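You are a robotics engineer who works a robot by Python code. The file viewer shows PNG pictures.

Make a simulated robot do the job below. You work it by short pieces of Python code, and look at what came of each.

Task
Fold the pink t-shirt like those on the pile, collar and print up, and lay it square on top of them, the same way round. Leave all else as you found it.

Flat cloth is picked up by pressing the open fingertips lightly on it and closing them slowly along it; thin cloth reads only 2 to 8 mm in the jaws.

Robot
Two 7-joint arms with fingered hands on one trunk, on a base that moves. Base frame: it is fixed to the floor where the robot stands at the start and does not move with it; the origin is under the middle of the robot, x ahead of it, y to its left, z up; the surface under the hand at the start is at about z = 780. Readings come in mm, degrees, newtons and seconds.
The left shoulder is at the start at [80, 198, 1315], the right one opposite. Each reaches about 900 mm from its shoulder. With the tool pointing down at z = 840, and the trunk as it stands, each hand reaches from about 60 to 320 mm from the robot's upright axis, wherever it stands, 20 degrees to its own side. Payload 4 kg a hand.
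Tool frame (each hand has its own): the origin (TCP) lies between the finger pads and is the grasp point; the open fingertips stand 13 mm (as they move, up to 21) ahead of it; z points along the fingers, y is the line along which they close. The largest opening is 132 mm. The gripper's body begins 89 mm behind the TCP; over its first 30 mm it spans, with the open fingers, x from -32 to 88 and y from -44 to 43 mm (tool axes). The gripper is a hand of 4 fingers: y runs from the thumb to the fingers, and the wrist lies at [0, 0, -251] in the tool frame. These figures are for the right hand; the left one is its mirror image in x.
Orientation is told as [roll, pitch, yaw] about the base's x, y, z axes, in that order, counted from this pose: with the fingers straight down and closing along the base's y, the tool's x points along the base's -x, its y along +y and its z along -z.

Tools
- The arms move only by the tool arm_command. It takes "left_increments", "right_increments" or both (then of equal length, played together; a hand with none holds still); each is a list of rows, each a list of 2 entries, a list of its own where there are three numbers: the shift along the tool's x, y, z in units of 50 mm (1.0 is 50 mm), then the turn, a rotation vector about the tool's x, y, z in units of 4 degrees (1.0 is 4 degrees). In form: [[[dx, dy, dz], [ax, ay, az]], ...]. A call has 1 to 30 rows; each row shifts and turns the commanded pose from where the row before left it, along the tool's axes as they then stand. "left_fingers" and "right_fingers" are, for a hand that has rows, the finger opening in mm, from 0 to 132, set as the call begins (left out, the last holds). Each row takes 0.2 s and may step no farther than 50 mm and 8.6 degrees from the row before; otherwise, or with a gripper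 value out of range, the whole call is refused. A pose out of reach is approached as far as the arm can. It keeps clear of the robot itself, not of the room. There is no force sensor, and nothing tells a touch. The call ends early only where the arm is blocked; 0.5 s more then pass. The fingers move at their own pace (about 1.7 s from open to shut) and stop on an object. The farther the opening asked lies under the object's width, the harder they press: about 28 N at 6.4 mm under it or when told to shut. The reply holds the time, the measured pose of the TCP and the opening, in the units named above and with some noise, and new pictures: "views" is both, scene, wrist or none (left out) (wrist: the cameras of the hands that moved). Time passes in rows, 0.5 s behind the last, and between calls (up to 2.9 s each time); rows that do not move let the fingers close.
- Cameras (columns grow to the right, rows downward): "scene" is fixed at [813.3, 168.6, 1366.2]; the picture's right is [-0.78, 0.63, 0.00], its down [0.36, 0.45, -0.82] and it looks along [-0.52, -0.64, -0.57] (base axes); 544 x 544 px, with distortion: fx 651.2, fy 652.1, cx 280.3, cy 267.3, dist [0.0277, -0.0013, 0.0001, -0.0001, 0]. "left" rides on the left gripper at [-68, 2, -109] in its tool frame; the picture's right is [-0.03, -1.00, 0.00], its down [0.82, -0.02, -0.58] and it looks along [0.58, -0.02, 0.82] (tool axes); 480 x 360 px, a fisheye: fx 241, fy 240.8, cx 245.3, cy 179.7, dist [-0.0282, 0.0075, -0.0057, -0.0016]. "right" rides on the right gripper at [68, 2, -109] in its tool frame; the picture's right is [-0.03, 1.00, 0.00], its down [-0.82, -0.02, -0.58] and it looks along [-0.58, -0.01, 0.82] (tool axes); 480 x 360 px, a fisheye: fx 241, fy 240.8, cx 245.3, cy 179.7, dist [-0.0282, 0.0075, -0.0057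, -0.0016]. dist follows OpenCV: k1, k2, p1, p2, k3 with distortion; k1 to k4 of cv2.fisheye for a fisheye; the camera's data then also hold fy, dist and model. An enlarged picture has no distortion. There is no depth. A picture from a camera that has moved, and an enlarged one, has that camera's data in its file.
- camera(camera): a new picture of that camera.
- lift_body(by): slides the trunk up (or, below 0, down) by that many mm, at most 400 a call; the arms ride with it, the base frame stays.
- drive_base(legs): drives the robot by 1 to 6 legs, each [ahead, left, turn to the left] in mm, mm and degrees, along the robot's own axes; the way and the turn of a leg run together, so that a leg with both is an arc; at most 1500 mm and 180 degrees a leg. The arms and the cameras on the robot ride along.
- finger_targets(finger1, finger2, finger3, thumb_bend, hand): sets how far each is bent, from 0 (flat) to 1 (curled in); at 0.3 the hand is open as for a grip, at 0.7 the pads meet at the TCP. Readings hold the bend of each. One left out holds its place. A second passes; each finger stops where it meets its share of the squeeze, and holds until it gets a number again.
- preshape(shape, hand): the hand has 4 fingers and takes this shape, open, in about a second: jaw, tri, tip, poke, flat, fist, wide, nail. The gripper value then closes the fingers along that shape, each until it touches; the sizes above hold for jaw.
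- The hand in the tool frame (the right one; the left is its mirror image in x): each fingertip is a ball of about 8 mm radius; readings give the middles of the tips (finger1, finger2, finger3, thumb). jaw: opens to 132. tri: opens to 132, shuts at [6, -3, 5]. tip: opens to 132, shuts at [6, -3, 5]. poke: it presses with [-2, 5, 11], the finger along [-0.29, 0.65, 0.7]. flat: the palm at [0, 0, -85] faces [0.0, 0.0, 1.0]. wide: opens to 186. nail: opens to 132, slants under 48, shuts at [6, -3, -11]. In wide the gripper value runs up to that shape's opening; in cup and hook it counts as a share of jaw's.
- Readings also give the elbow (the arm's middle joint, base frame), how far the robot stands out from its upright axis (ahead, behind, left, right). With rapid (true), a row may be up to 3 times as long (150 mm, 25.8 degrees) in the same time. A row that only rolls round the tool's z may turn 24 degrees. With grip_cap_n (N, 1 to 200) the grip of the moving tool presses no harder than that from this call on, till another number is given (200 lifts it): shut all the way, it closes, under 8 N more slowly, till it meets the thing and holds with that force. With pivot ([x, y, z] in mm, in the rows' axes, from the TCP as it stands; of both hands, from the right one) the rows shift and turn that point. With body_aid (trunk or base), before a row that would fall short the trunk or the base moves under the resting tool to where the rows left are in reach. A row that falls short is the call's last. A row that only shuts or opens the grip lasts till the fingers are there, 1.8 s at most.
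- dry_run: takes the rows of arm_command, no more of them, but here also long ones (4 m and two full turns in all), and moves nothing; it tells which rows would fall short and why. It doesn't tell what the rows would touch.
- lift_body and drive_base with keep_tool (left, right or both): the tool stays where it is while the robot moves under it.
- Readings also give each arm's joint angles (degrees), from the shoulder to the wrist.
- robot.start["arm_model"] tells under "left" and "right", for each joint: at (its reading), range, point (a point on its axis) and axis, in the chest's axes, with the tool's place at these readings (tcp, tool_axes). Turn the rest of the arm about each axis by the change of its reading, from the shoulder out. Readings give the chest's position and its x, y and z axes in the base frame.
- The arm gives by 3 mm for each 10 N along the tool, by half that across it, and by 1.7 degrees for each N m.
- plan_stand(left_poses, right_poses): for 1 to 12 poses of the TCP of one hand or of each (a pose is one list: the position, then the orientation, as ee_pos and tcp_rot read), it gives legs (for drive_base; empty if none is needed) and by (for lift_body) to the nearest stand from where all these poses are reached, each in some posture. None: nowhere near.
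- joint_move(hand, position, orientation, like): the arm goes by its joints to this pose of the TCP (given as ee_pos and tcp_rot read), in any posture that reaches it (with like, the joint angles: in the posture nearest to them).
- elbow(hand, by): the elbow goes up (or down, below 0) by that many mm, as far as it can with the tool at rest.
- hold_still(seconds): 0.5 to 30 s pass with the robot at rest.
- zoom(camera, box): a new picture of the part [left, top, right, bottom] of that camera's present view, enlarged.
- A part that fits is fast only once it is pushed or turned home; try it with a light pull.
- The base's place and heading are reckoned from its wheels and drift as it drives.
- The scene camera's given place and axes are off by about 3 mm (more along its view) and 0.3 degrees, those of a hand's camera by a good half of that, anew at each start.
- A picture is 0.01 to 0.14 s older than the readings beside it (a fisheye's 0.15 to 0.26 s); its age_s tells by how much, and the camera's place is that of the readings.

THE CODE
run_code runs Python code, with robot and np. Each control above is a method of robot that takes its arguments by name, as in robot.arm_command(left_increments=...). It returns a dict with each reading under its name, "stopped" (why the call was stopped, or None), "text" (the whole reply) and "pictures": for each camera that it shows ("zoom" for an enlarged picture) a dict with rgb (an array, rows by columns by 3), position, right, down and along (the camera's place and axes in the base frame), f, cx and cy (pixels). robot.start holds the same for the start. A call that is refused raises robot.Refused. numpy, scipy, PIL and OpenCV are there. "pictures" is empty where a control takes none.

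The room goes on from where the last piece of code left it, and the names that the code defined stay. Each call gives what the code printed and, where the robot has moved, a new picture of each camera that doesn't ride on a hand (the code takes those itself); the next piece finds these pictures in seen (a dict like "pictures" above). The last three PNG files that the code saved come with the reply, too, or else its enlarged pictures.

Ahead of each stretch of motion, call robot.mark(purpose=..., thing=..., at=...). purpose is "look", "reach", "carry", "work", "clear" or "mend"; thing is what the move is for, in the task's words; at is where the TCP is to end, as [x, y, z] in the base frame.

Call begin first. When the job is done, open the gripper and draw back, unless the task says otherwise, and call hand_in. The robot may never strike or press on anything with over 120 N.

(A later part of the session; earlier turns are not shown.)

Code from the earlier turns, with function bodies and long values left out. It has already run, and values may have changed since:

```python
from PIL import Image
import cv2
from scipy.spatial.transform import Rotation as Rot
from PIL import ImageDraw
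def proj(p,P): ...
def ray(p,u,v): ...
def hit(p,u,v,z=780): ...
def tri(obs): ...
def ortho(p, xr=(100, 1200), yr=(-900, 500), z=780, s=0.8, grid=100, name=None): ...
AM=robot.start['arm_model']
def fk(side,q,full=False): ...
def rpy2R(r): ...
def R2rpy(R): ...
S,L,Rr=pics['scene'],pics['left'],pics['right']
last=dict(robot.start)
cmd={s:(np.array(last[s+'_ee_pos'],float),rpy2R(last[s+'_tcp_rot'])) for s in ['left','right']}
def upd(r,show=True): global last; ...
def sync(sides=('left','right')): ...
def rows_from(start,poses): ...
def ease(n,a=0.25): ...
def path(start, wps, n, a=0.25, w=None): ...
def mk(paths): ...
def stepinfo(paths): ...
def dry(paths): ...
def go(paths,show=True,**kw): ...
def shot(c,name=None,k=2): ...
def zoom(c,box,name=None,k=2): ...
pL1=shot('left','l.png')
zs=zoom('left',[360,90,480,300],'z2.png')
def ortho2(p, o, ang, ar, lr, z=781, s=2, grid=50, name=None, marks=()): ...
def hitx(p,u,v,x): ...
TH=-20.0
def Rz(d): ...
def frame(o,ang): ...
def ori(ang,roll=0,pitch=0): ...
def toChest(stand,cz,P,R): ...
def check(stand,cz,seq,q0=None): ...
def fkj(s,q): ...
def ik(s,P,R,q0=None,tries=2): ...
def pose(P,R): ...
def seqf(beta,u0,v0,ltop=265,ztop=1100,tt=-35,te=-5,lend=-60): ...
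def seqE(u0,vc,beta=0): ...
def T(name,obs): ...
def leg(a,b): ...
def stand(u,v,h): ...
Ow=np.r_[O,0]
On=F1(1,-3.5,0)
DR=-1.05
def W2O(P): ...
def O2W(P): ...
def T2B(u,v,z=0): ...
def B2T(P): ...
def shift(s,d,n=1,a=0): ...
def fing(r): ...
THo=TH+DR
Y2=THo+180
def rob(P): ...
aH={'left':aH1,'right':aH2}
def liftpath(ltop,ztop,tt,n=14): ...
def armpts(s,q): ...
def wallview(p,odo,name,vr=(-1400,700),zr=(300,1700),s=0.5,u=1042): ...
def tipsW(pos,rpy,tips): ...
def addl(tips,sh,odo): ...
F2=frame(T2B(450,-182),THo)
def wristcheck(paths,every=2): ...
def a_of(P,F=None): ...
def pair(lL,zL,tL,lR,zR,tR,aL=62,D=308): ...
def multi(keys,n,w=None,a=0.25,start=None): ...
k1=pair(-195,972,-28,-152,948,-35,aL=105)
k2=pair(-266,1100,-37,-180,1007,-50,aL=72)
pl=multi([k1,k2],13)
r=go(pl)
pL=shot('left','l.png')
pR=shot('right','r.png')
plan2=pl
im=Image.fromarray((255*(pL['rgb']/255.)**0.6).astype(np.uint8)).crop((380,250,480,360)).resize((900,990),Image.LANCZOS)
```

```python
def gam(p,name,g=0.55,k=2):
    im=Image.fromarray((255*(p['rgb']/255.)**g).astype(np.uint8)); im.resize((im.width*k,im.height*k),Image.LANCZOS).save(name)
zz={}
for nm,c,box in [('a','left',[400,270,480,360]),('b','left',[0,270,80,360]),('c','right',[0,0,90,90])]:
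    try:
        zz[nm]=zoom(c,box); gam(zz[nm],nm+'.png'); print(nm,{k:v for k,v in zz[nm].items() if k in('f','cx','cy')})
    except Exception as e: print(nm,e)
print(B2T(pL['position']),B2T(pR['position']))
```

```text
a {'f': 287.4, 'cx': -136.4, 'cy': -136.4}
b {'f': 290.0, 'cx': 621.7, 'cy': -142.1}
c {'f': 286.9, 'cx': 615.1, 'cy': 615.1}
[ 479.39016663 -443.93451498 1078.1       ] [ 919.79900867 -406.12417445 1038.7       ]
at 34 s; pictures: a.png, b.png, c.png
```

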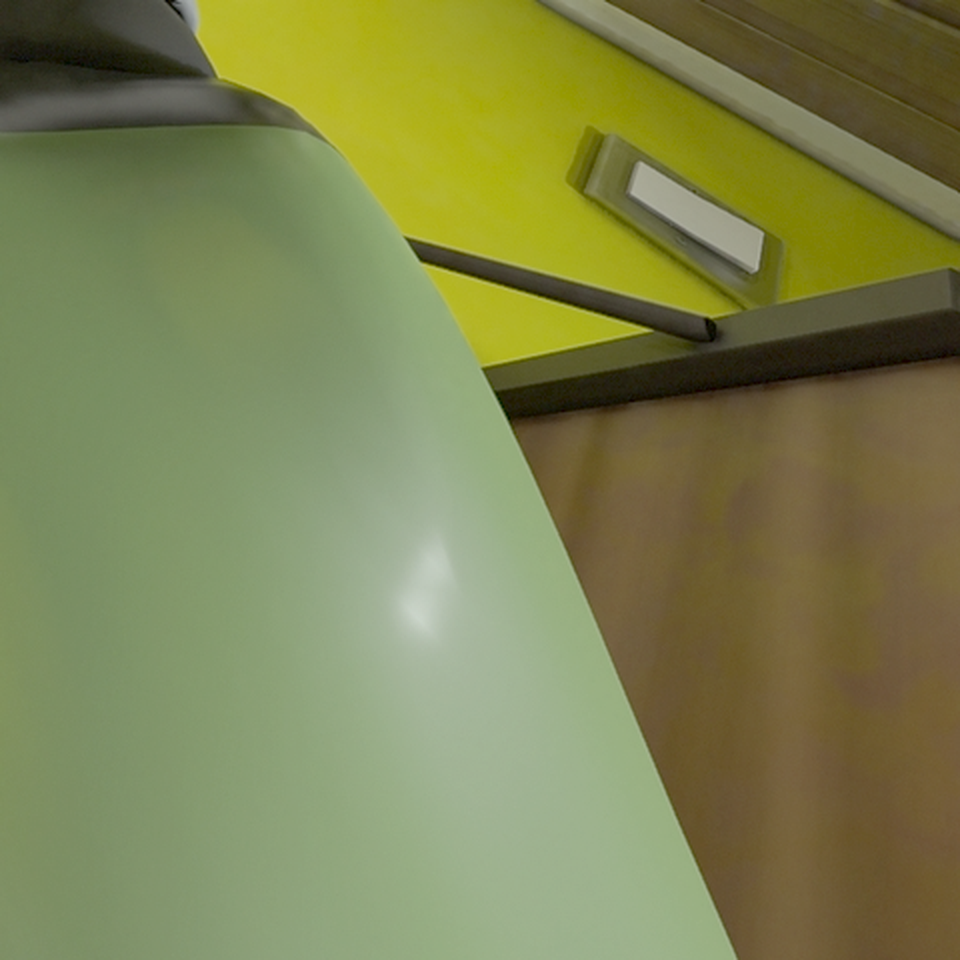

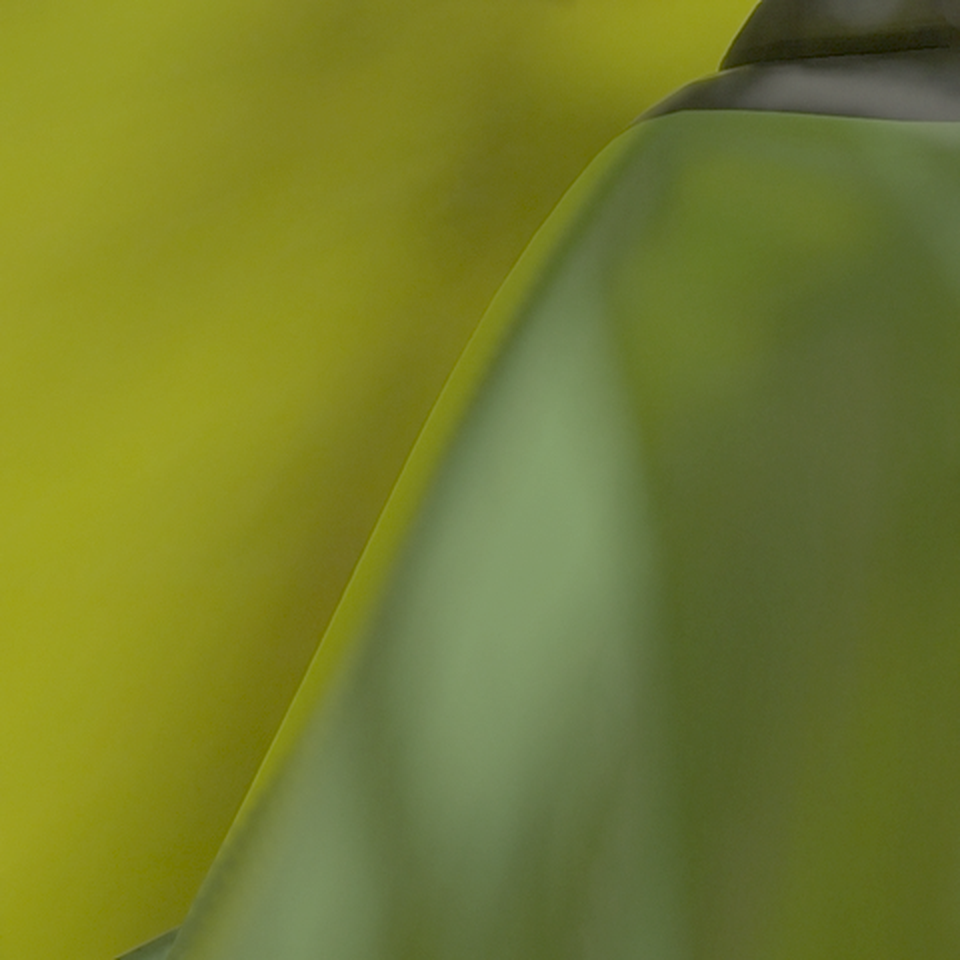

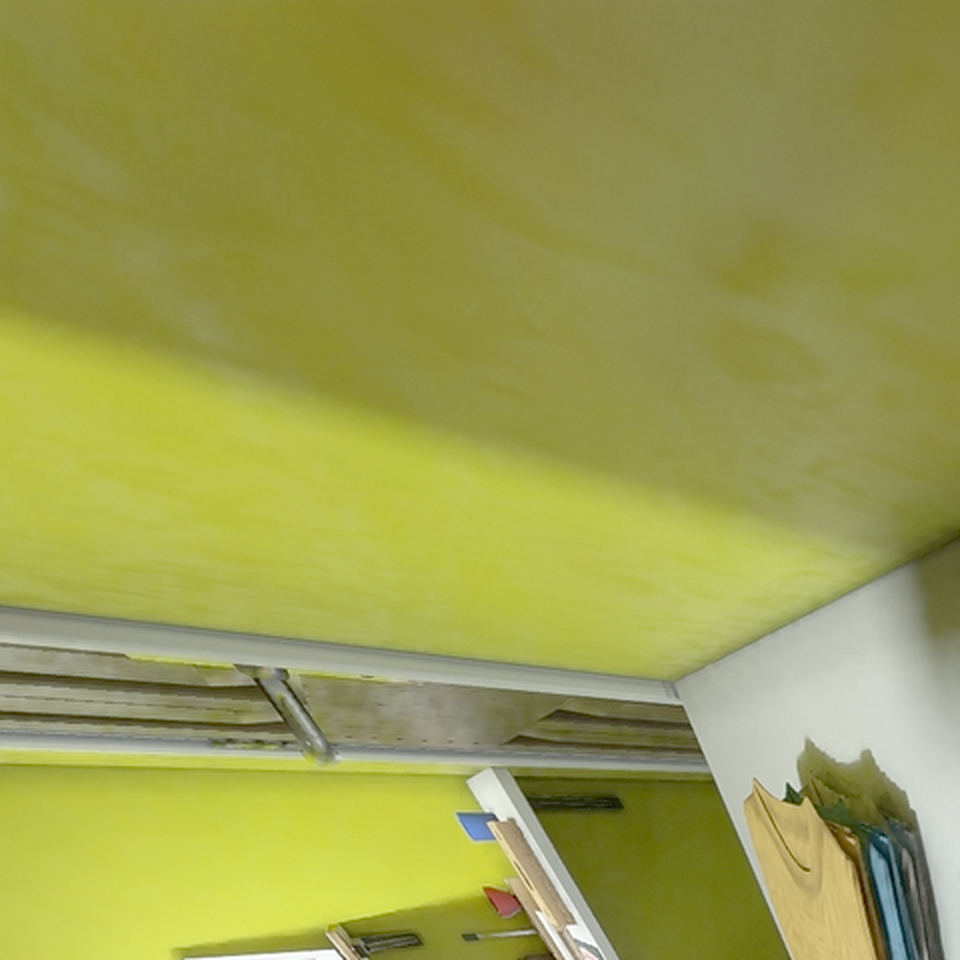

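```python
def rayT(p,u,v):
    o=B2T(p['position']); d=Rz(-THo)@ray(p,u,v); return o,d
for vb in [0,-30,-60]:
    out=[]
    for nm,(u,v) in dict(bar_front_low_far=(950,268),bar_front_low_near=(952,308),bar_top=(955,357),bar_mid=(490,392),strut_top=(712,330),strut_low=(412,250),shelf1=(958,958),shelf2=(740,958)).items():
        o,d=rayT(zz['a'],u/2,v/2); out.append(f'{nm}{np.round(o+d*(vb-o[1])/d[1]).astype(int)}')
    print(vb,*out)
for zs_ in [1230,1260,1290]:
    print(zs_,[np.round((lambda o,d:o+d*(zs_-o[2])/d[2])(*rayT(zz['a'],u/2,v/2))).astype(int) for u,v in [(955,357),(958,958),(740,958),(520,420)]])
# shadow edge on wall
for u,v in [(5,315),(400,415),(850,545)]:
    o,d=rayT(zz['c'],u/2,v/2); print(np.round(o+d*(1042-o[0])/d[0]))
print(AM['right']['axis'][4:],last['right_joint angles'])
```

```text
0 bar_front_low_far[ 765    0 1268] bar_front_low_near[ 780    0 1278] bar_top[ 798    0 1290] bar_mid[1006    0 1279] strut_top[ 861    0 1272] strut_low[ 955    0 1215] shelf1[1075    0 1468] shelf2[1222    0 1500]
-30 bar_front_low_far[ 746  -30 1255] bar_front_low_near[ 760  -30 1264] bar_top[ 777  -30 1276] bar_mid[ 971  -30 1265] strut_top[ 835  -30 1259] strut_low[ 923  -30 1206] shelf1[1035  -30 1442] shelf2[1172  -30 1471]
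-60 bar_front_low_far[ 726  -60 1242] bar_front_low_near[ 739  -60 1251] bar_top[ 755  -60 1262] bar_mid[ 935  -60 1252] strut_top[ 809  -60 1246] strut_low[ 891  -60 1197] shelf1[ 995  -60 1415] shelf2[1122  -60 1443]
1230 [array([ 708, -126, 1230]), array([ 712, -271, 1230]), array([ 747, -284, 1230]), array([ 854, -128, 1230])]
1260 [array([ 753,  -63, 1260]), array([ 757, -237, 1260]), array([ 800, -252, 1260]), array([ 928,  -66, 1260])]
1290 [array([ 798,   -1, 1290]), array([ 803, -203, 1290]), array([ 853, -221, 1290]), array([1002,   -3, 1290])]
[1042.   28. 1030.]
[1042.   20.  959.]
[1042.   25.  806.]
[[0.7267, -0.4982, 0.473], [0.822, -0.2772, -0.4974], [0.0028, -0.0018, -1.0]] [11.0, -41.6, 52.0, 110.2, 156.8, 99.9, -41.4]
at 34 s; pictures: none, as the robot has not moved
```

```python
k1=pair(-212,1030,-33,-148,950,-36,aL=92); k2=pair(-228,1092,-36,-145,950,-33,aL=92)
pl=multi([k1,k2],8)
print([round(np.linalg.norm(a[0]-b[0])) for a,b in zip(pl['left'],pl['right'])])
wristcheck({'right':pl['right']})
t=robot.dry_run(**mk(pl))['text']; print(t.split('left fingertips')[0])
if 'every row' in t:
    robot.mark(purpose='work',thing='the pink t-shirt: lift it to turn it face down',at=[float(x) for x in k2['left'][0]])
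    r=go(pl); fing(r)
    pL=shot('left','l.png'); pR=shot('right','r.png'); pS=shot('scene','s.png')
```

```text
[308, 308, 308, 308, 308, 308, 308, 308]
right
   2: j6[ 843 -486 1151] j5[ 812 -661 1046] e0
   4: j6[ 829 -476 1154] j5[ 809 -653 1047] e0
   6: j6[ 813 -468 1158] j5[ 805 -644 1050] e0
   8: j6[ 802 -464 1161] j5[ 801 -640 1051] e0
every row is in reach

t 34.9 stopped stopped in row 4 (right hand): the arm was blocked; the commanded pose is now the measured one
  left [376.1, -557.1, 1004.5] [-31.4, 0.2, 158.9] w 14.3 q [-34.1, -41.2, 63.2, 109.9, 113.5, 132.3, -22.0]
  right [676.1, -610.8, 953.1] [-37.4, 0.2, 158.9] w 12.1 q [9.1, -40.8, 52.5, 109.1, 154.9, 101.0, -40.3]
  base [283.5, -957.8, 67.6] chest [283.5, -956.7, 1311.3]
t: 34.9
left_ee_pos: [376.1, -557.1, 1004.5]
left_tcp_rot: [-31.4, 0.2, 158.9]
left_grip_width: 14.3
left_shape: jaw
left_bend: [0.72, 0.71, 0.71, 0.67]
left_fingertips: [[-17.4, 6.8, 0.9], [18.2, 7.8, 1.1], [18.0, -7.6, 1.4], [-18.1, -8.5, 2.8]]
left_joint angles: [-34.1, -41.2, 63.2, 109.9, 113.5, 132.3, -22.0]
left_elbow: [117.1, -820.1, 1042.7]
right_ee_pos: [676.1, -610.8, 953.1]
right_tcp_rot: [-37.4, 0.2, 158.9]
right_grip_width: 12.1
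right_shape: jaw
right_bend: [0.72, 0.72, 0.7, 0.67]
right_fingertips: [[17.5, 6.1, 0.0], [-18.5, 6.6, 1.5], [-17.5, -9.1, 3.5], [17.8, -10.5, 4.4]]
right_joint angles: [9.1, -40.8, 52.5, 109.1, 154.9, 101.0, -40.3]
right_elbow: [472.8, -990.4, 1024.7]
left joints allow a turn about the tool's z of: [160.0, -220.0]
right joints allow a turn about the tool's z of: [210.0, 0.0]
trunk travel left (down, up): [-721.0, 119.0]
robot x, y, heading: [283.5, -957.8, 67.6]
stands out: [496.0, 275.0, 340.0, 329.0]
chest position: [283.5, -956.7, 1311.3]
chest axes: [[0.3806, 0.9248, -0.0008], [-0.9248, 0.3806, 0.0002], [0.0005, 0.0006, 1.0]]
stopped in row 4 (right hand): the arm was blocked; the commanded pose is now the measured one
left dz -87.5 [0.72, 0.71, 0.71, 0.67] [[-17.4, 6.8, 0.9], [18.2, 7.8, 1.1], [18.0, -7.6, 1.4], [-18.1, -8.5, 2.8]]
right dz 3.1 [0.72, 0.72, 0.7, 0.67] [[17.5, 6.1, 0.0], [-18.5, 6.6, 1.5], [-17.5, -9.1, 3.5], [17.8, -10.5, 4.4]]
at 36 s; pictures: scene, l.png, r.png, s.png
```

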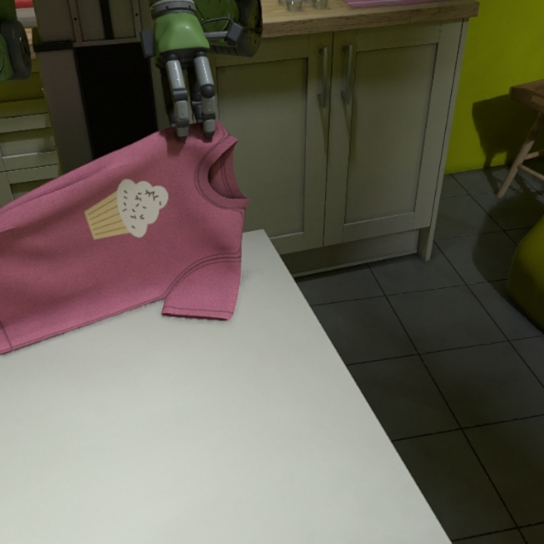

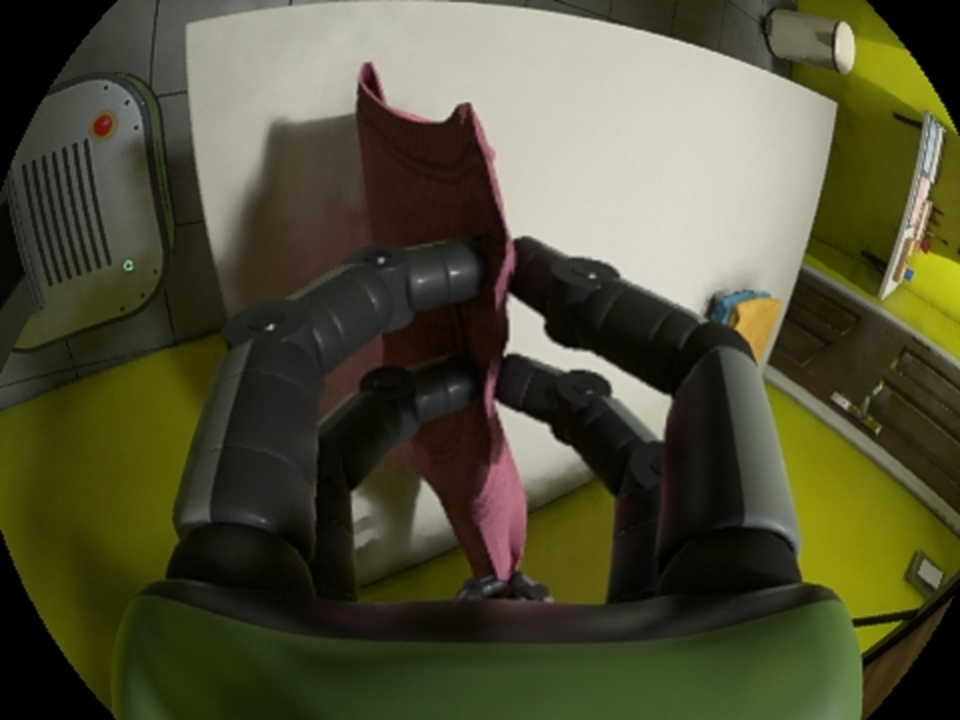

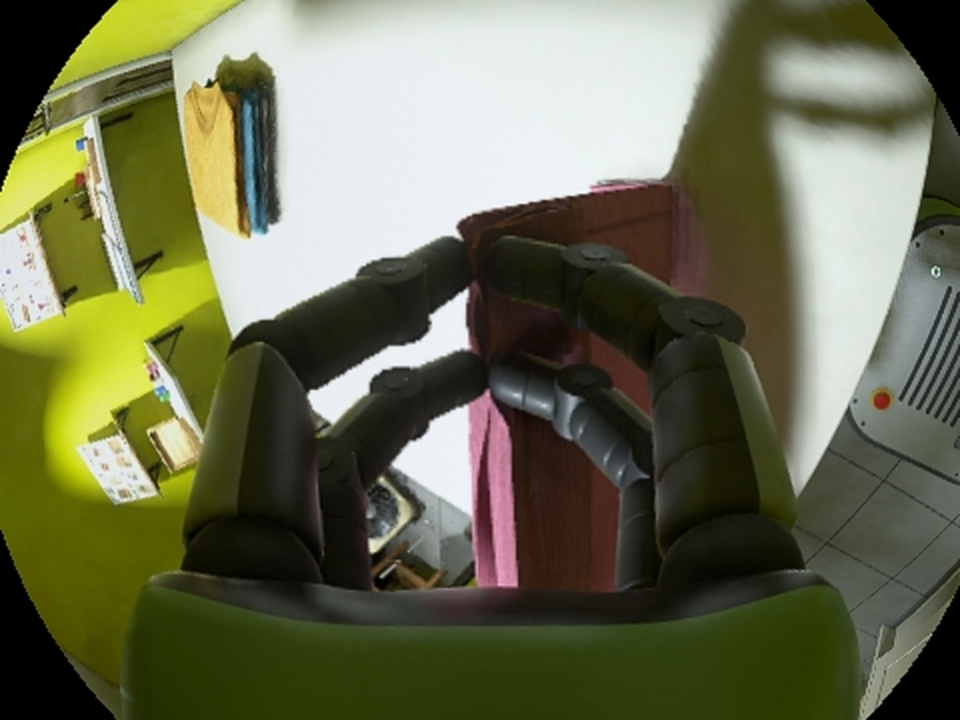

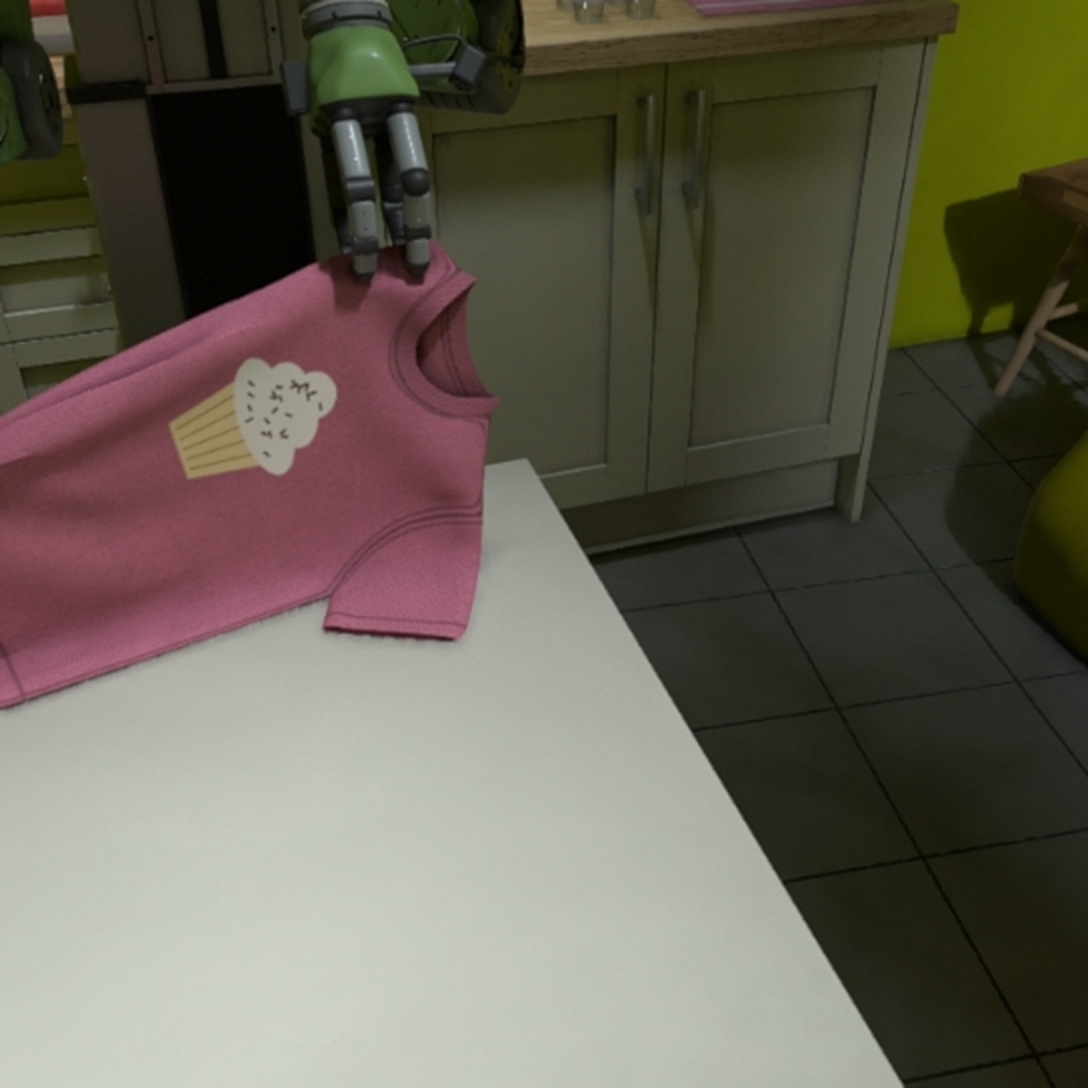

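```python
plan3=pl; sync()
for i in range(0,5): print(i+1,np.round(B2T(plan3['right'][i][0]),1),np.round(R2rpy(plan3['right'][i][1]),1),np.round(B2T(plan3['left'][i][0]),1))
print('now',B2T(cmd['right'][0]),B2T(cmd['left'][0]))
print(np.round(armpts('right',last['right_joint angles'])))
for nm,c,box in [('a','right',[0,240,120,360]),('b','right',[360,240,480,360]),('c','scene',[0,0,130,130])]:
    zz[nm]=zoom(c,box); gam(zz[nm],nm+'.png'); print(nm,{k:v for k,v in zz[nm].items() if k in('f','cx','cy')})
```

```text
1 [ 848.4 -335.9  952.7] [-3.79e+01 -1.00e-01  1.59e+02] [ 547.  -388.8  988.9]
2 [ 843.2 -333.5  951.4] [-3.72e+01 -1.00e-01  1.59e+02] [ 544.9 -390.4 1003.1]
3 [ 836.4 -331.1  950.2] [-36.4  -0.  159. ] [ 542.8 -392.7 1020.4]
4 [ 829.2 -329.3  950. ] [-35.6   0.  159. ] [ 541.5 -395.2 1037.6]
5 [ 821.4 -328.   950. ] [-34.8   0.  159. ] [ 540.9 -398.8 1054.7]
now [ 844.08886475 -333.57664446  953.1       ] [ 544.82056286 -391.2149432  1004.5       ]
[[ 800. -724. 1412.]
 [ 800. -724. 1312.]
 [ 780. -832. 1184.]
 [ 793. -763. 1027.]
 [ 811. -663. 1046.]
 [ 843. -487. 1153.]
 [ 844. -445. 1097.]
 [ 845. -335.  953.]]
a {'f': 258.2, 'cx': 553.7, 'cy': -74.1}
b {'f': 257.5, 'cx': -72.4, 'cy': -72.4}
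c {'f': 2743.8, 'cx': 1173.5, 'cy': 1118.0}
at 39 s; pictures: a.png, b.png, c.png
```

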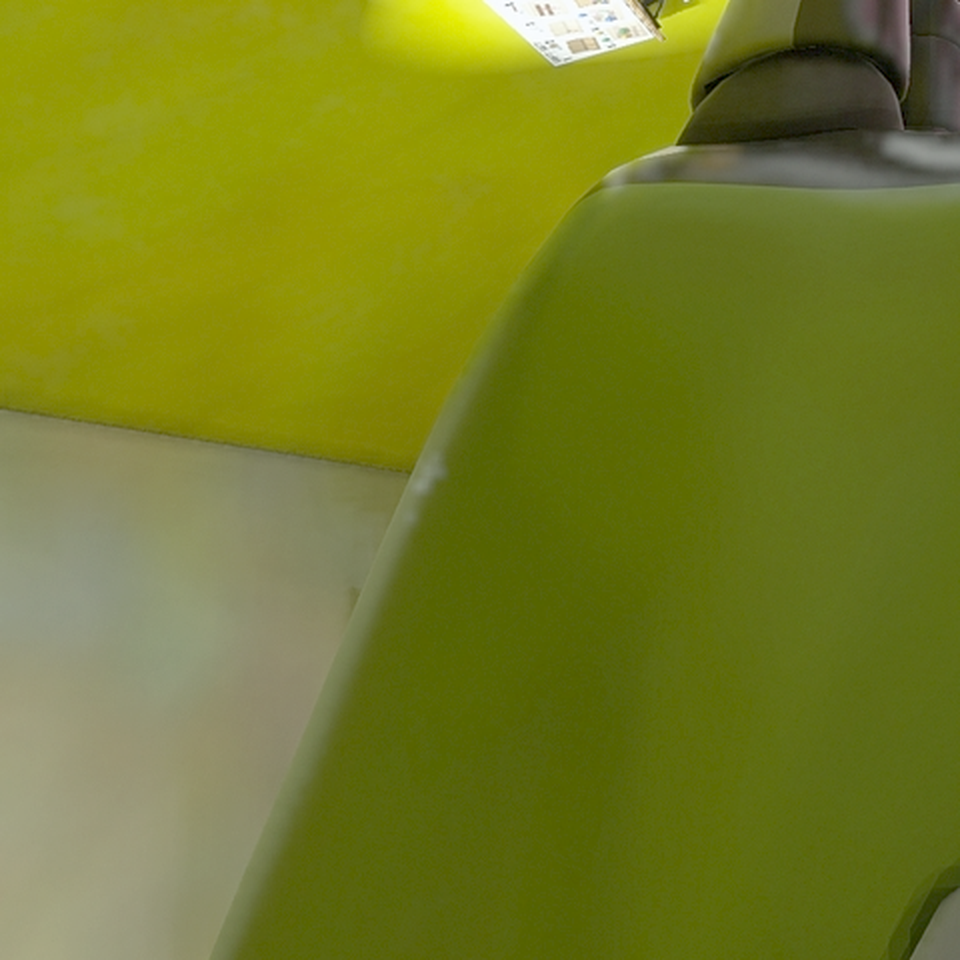

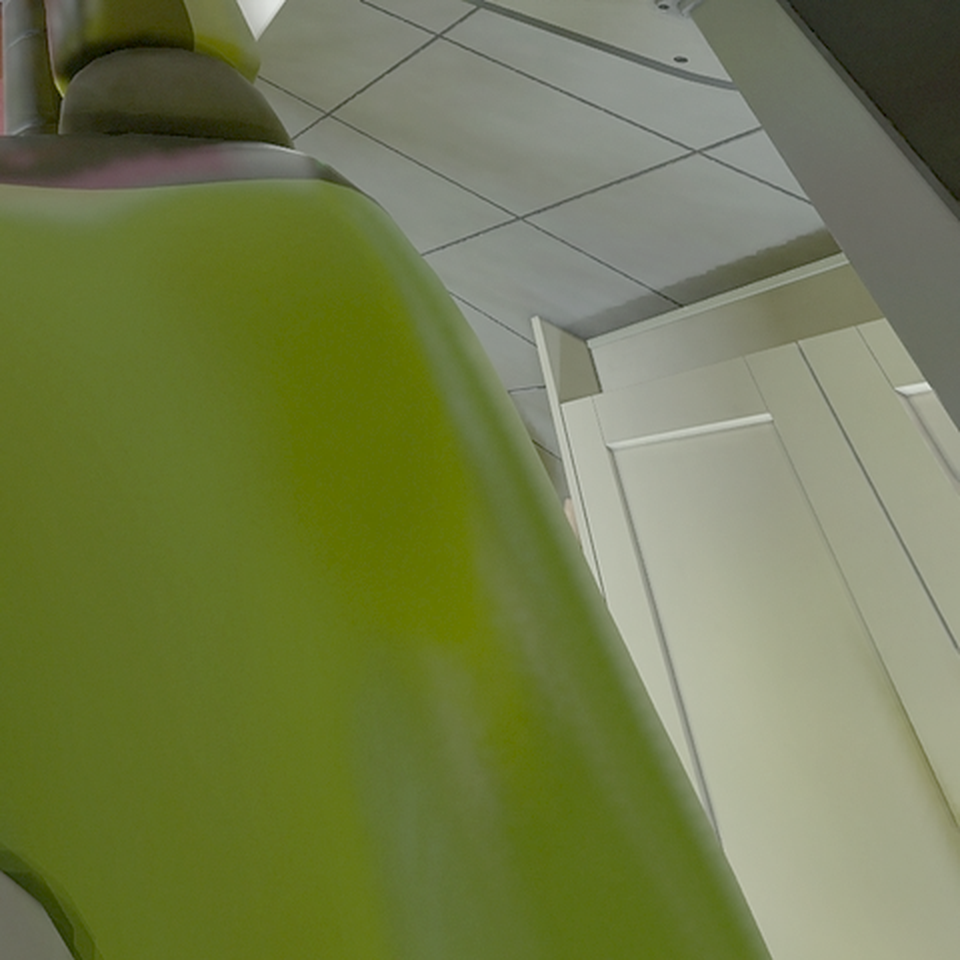

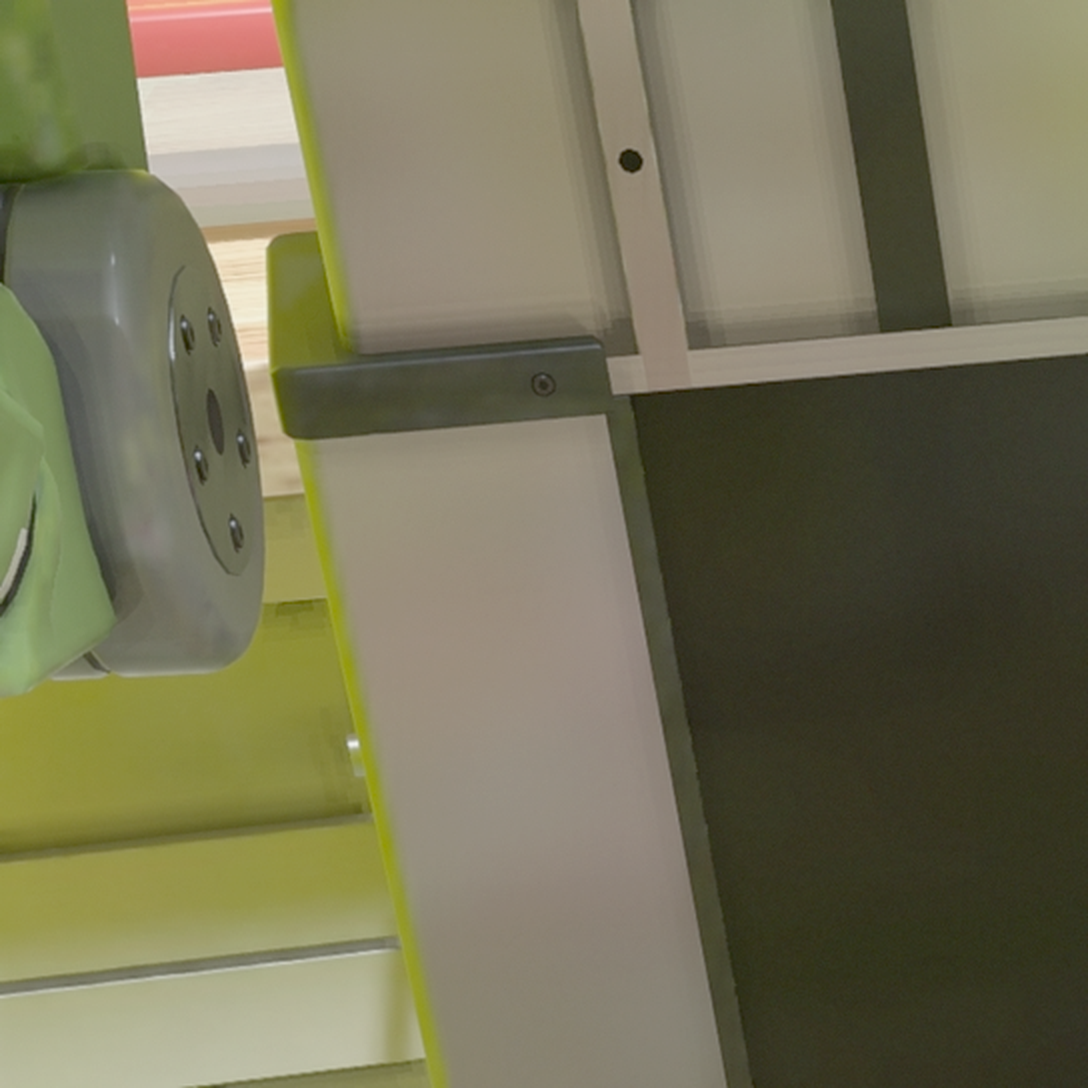

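```python
def camL(P,R):
    pos=P+R@np.array([-68,2,-109.]); return pos,R@np.array([-0.03,-1,0]),R@np.array([0.82,-0.02,-0.58]),R@np.array([0.58,-0.02,0.82])
targets=np.array([T2B(*t) for t in [(800,-640,1290),(900,-640,1290),(745,-600,1270),(900,-560,1210),(845,-490,1210),(770,-490,1200),(745,-450,1275),(930,-520,1170),(800,-660,1370)]])
def vis(P,R):
    pos,r_,d_,a_=camL(P,R); D=targets-pos; Z=D@a_; x=(D@r_)/np.maximum(Z,1e-3); y=(D@d_)/np.maximum(Z,1e-3)
    return (Z>0)&(abs(x)<2.1)&(abs(y)<2.1)&((abs(x)>0.87+0.45*np.maximum(y,0))|(y<-0.3))
Pr=cmd['right'][0]; aR=a_of(Pr); print(aR)
lL,zL=-222,1090; aL=aR[0]-np.sqrt(303**2-(lL-aR[1])**2-(zL-aR[2])**2); Ptop=F2(aL,lL,zL); print(B2T(Ptop))
rng=np.random.default_rng(1); Rn=ori(Y2,-36); res=[]
for k in range(40000):
    w=rng.normal(size=3); w*=rng.uniform(10,100)/np.linalg.norm(w)
    R=Rot.from_rotvec(w,degrees=True).as_matrix()@Rn; n=vis(Ptop,R).sum()
    if n>=6: res.append((n,np.linalg.norm(w),w,R))
for n in [6,7,8,9]:
    c=sorted([x for x in res if x[0]>=n],key=lambda x:x[1])[:3]
    for x in c:
        p,r_=toChest(last['robot x, y, heading'],1311,Ptop,x[3]); q,e=ik('left',p,r_,last['left_joint angles'],1)
        print(n,round(x[1]),'axis(table)',np.round(Rz(-THo)@x[2]),'toolz',np.round(Rz(-THo)@x[3][:,2],2),vis(Ptop,x[3]).astype(int),np.round(q),round(e))
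```

```text
[ 394.08886475 -151.57664446  953.1       ]
[ 583.11388321 -404.         1090.        ]
6 67 axis(table) [  4. -65.  15.] toolz [ 0.58  0.72 -0.38] [1 1 1 1 0 0 0 1 1] [-25. -41.  29. 146. 163.  82.  48.] 21
6 71 axis(table) [  7. -68.  17.] toolz [ 0.56  0.76 -0.33] [1 1 1 1 0 0 0 1 1] [-28. -46.  27. 146. 163.  69.  58.] 18
6 71 axis(table) [ -7. -69.  15.] toolz [ 0.68  0.61 -0.42] [1 1 1 1 0 0 0 1 1] [-16. -25.  28. 146. 163. 115.  35.] 36
7 74 axis(table) [ 32.  14. -66.] toolz [ 0.61  0.61 -0.51] [1 1 1 1 1 1 1 0 0] [-13. -24.  27. 146. 163. 118. -87.] 16
7 77 axis(table) [ 25.  11. -72.] toolz [ 0.63  0.48 -0.61] [1 1 1 1 1 1 1 0 0] [  -5.  -11.   19.  146.  163.  140. -102.] 3
7 77 axis(table) [ 37.  14. -66.] toolz [ 0.65  0.62 -0.44] [1 1 1 1 1 1 1 0 0] [-16. -27.  28. 146. 163. 111. -85.] 29
8 86 axis(table) [ 21.   6. -83.] toolz [ 0.7   0.3  -0.65] [1 1 1 1 1 1 1 1 0] [   1.   -8.   27.  134.  163.  157. -118.] 0
8 86 axis(table) [ 12.   3. -85.] toolz [ 0.66  0.18 -0.73] [1 1 1 1 1 1 1 1 1] [  -1.  -33.   72.  101.  161.  154. -122.] 0
8 86 axis(table) [ 16.   2. -85.] toolz [ 0.7   0.2  -0.69] [1 1 1 1 1 1 1 1 1] [   1.  -21.   52.  114.  161.  159. -122.] 0
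9 86 axis(table) [ 12.   3. -85.] toolz [ 0.66  0.18 -0.73] [1 1 1 1 1 1 1 1 1] [  -1.  -33.   72.  101.  161.  154. -122.] 0
9 86 axis(table) [ 16.   2. -85.] toolz [ 0.7   0.2  -0.69] [1 1 1 1 1 1 1 1 1] [   1.  -21.   52.  114.  161.  159. -122.] 0
9 88 axis(table) [ 20.   2. -85.] toolz [ 0.72  0.23 -0.65] [1 1 1 1 1 1 1 1 1] [   2.   -8.   31.  128.  162.  163. -123.] 0
at 39 s; pictures: none, as the robot has not moved
```

```python
def wallview2(p,odo,name,vr=(-1300,100),zr=(300,1200),s=0.75,u=1042):
    V,Z=np.meshgrid(vr[1]-(np.arange(int((vr[1]-vr[0])*s))+.5)/s, zr[1]-(np.arange(int((zr[1]-zr[0])*s))+.5)/s)
    P=np.stack([np.full_like(V,u),V,Z],-1)@Rz(TH).T
    if odo: P=(P-Ow)@Rz(DR).T+On
    uv=proj(p,P).astype(np.float32); a=cv2.remap(p['rgb'],uv[...,0],uv[...,1],cv2.INTER_CUBIC).astype(float)
    m=(a[...,2]<0.4*a[...,1])&(a[...,1]>30); g=a[...,1]; lo,hi=np.percentile(g[m],[2,98])
    g=np.clip((cv2.GaussianBlur(g,(0,0),2)-lo)/(hi-lo),0,1)*255
    o=np.where(m[...,None],g[...,None],a*0.5).astype(np.uint8)
    im=Image.fromarray(o); d=ImageDraw.Draw(im,'RGBA')
    for v in range(vr[0],vr[1],100): d.line([((vr[1]-v)*s,0),((vr[1]-v)*s,im.height)],fill=(0,200,255,90)); d.text(((vr[1]-v)*s+2,2),f'v{v}',fill=(255,0,0))
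    for z in range(zr[0],zr[1],100): d.line([(0,(zr[1]-z)*s),(im.width,(zr[1]-z)*s)],fill=(0,200,255,90)); d.text((2,(zr[1]-z)*s),f'z{z}',fill=(255,0,0))
    im.save(name)
wallview2(Rr,False,'a.png'); wallview2(zs,False,'b.png'); wallview2(pL1,False,'c.png')
```

```text
at 39 s; pictures: a.png, b.png, c.png
```

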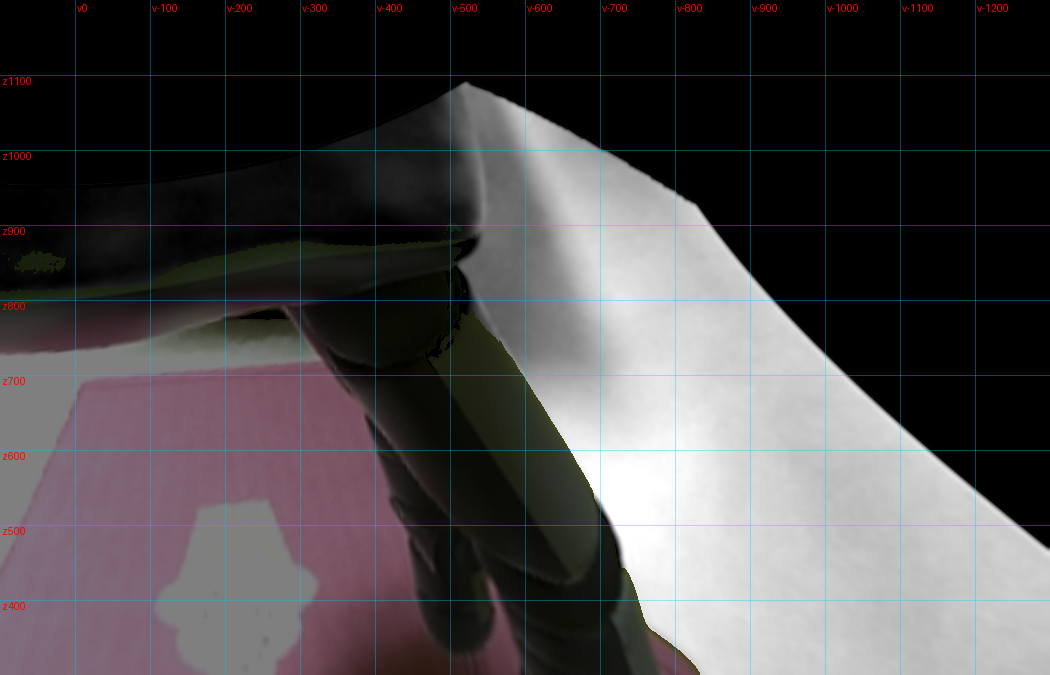

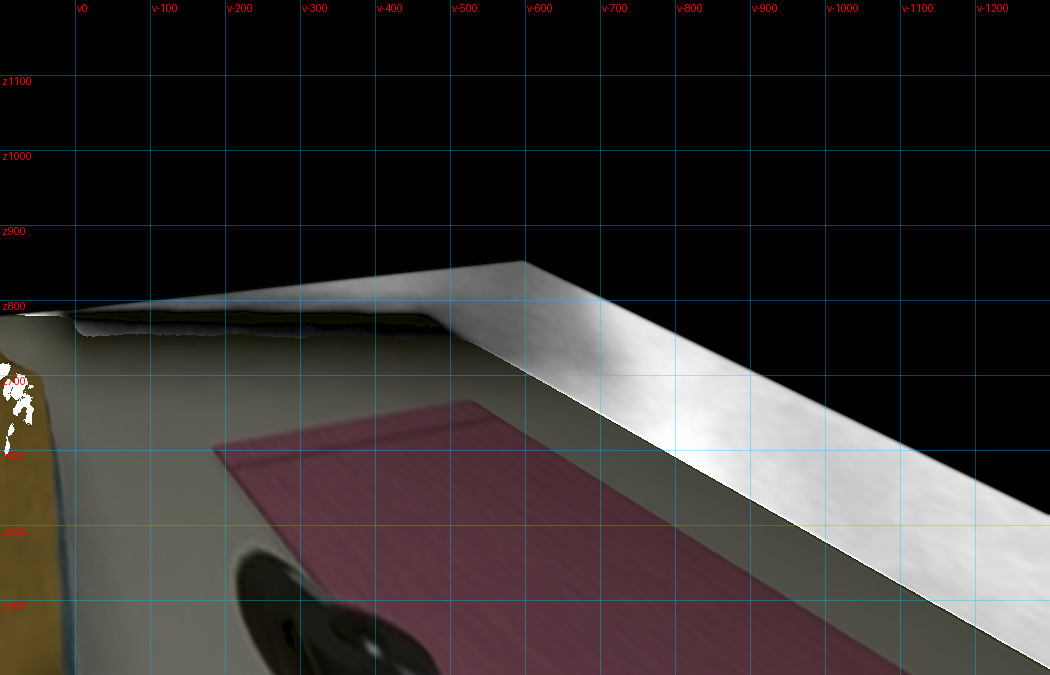

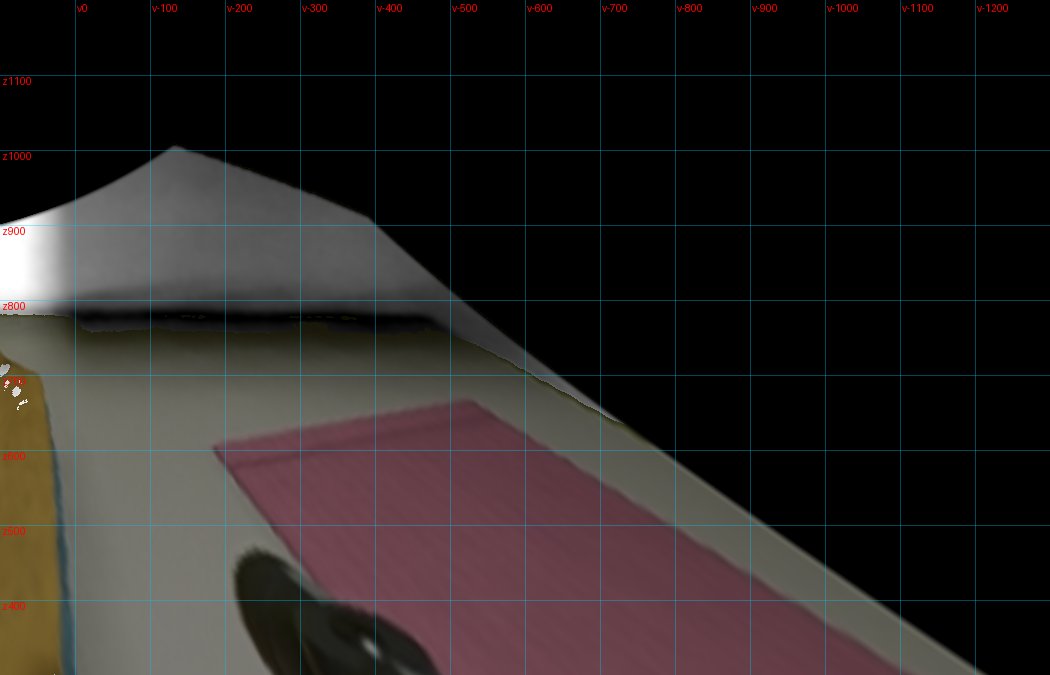

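```python
def axes_of(s,q):
    P,Tm,J=fkj(s,np.array(q,float)); ax=J[3:].T/(200*np.pi/180); _,_,pts=fk(s,q,True); return np.array(pts),ax
pts,ax=axes_of('right',[4.0,-25.2,86.6,51.5,119.3,148.7,-72.3]); C=np.array([2.9,-1.1,1318.6])
c=pts[5]+C; print('centre px',proj(S,c),'scale mm/px',((c-S['position'])@S['along'])/651)
for k in [-120,-80,-40,40,80]: print(k,proj(S,c+k*ax[5]))
print('j5',proj(S,pts[4]+C),'j7',proj(S,pts[6]+C),'elbow',proj(S,pts[3]+C), 'axis6',ax[5])
pts,ax=axes_of('left',[-26.3,-4.9,39.6,68.1,133.4,129.0,-11.3]); Cx=np.array(last['chest axes']).T
c=O2W(np.array([284,-956.4,1316])+Cx@pts[5]); a6=Rz(-DR)@Cx@ax[5]; print('left centre px',proj(S,c),[np.round(proj(S,c+k*a6)) for k in (-80,40,80,120)],((c-S['position'])@S['along'])/651)
for q in [[4,-25.1,86.4,51.5,119.4,148.6,-72.1],[13.1,-32.9,74.3,79.7,137.8,130.8,-63.8],[11.0,-41.6,52.0,110.2,156.8,99.9,-41.4],[9.1,-40.8,52.5,109.1,154.9,101.0,-40.3]]:
    pts,ax=axes_of('right',q); c=B2T(np.array(last['chest position'])+Cx@pts[5]); a6=-Rz(-THo)@Cx@ax[5]; print(np.round(c),np.round(a6,2),np.round(c+80*a6))
```

```text
centre px [305.7438787   56.42643859] scale mm/px 0.7996773092338118
-120 [356.43526963 -48.5879416 ]
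-80 [340.35153755 -15.240265  ]
-40 [323.47748159  19.71838633]
40 [287.07185981  95.04143458]
80 [267.37105872 135.74371283]
j5 [456.0011826  103.29559686] j7 [303.78549156 138.56654996] elbow [522.24658354  86.891681  ] axis6 [ 0.7830546   0.36956012 -0.50025074]
left centre px [156.81008629 107.28443309] [array([110., 152.]), array([180.,  85.]), array([202.,  64.]), array([224.,  42.])] 1.2399631447402775
[ 836. -337. 1196.] [ 0.35 -0.79  0.5 ] [ 864. -400. 1236.]
[ 881. -407. 1195.] [ 0.44 -0.87  0.24] [ 917. -476. 1215.]
[ 850. -494. 1152.] [ 0.65 -0.76  0.04] [ 902. -555. 1155.]
[ 843. -487. 1153.] [ 0.66 -0.75  0.06] [ 896. -547. 1158.]
at 39 s; pictures: none, as the robot has not moved
```

```python
def leftat(lL,zL,t,D=303,aR=None):
    aR=a_of(cmd['right'][0]) if aR is None else aR
    return (F2(aR[0]-np.sqrt(D**2-(lL-aR[1])**2-(zL-aR[2])**2),lL,zL),ori(Y2,t))
pl={'left':path(cmd['left'],[leftat(-215,1035,-33,305),leftat(-222,1065,-35),leftat(-226,1091,-36)],6,a=0.3)}
print([round(np.linalg.norm(a[0]-cmd['right'][0])) for a in pl['left']])
t=robot.dry_run(**mk(pl))['text']; print(t.split('left fingertips')[0])
if 'every row' in t:
    robot.mark(purpose='work',thing='the pink t-shirt: lift it to turn it face down',at=[float(x) for x in pl['left'][-1][0]])
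    r=go(pl); fing(r)
    pL=shot('left','l.png'); pR=shot('right','r.png'); pS=shot('scene','s.png')
```

```text
[308, 306, 304, 303, 303, 303]
every row is in reach

t 40.2 stopped None
  left [407.4, -585.0, 1091.1] [-35.9, -0.2, 159.1] w 14.3 q [-46.7, -44.7, 83.8, 100.9, 93.4, 145.8, -27.5]
  right [676.2, -610.5, 952.7] [-37.4, 0.2, 158.9] w 12.1 q [9.1, -40.8, 52.5, 109.1, 155.0, 100.9, -40.2]
  base [283.5, -957.8, 67.6] chest [283.8, -956.8, 1311.3]
left dz 0.1 [0.72, 0.71, 0.71, 0.67] [[-17.4, 6.8, 0.9], [18.2, 7.8, 1.1], [18.8, -8.5, 1.7], [-18.1, -8.5, 2.8]]
right dz -0.4 [0.72, 0.72, 0.7, 0.67] [[17.5, 6.1, 0.0], [-18.5, 6.6, 1.5], [-17.5, -9.1, 3.5], [17.8, -10.5, 4.4]]
at 41 s; pictures: scene, l.png, r.png, s.png
```

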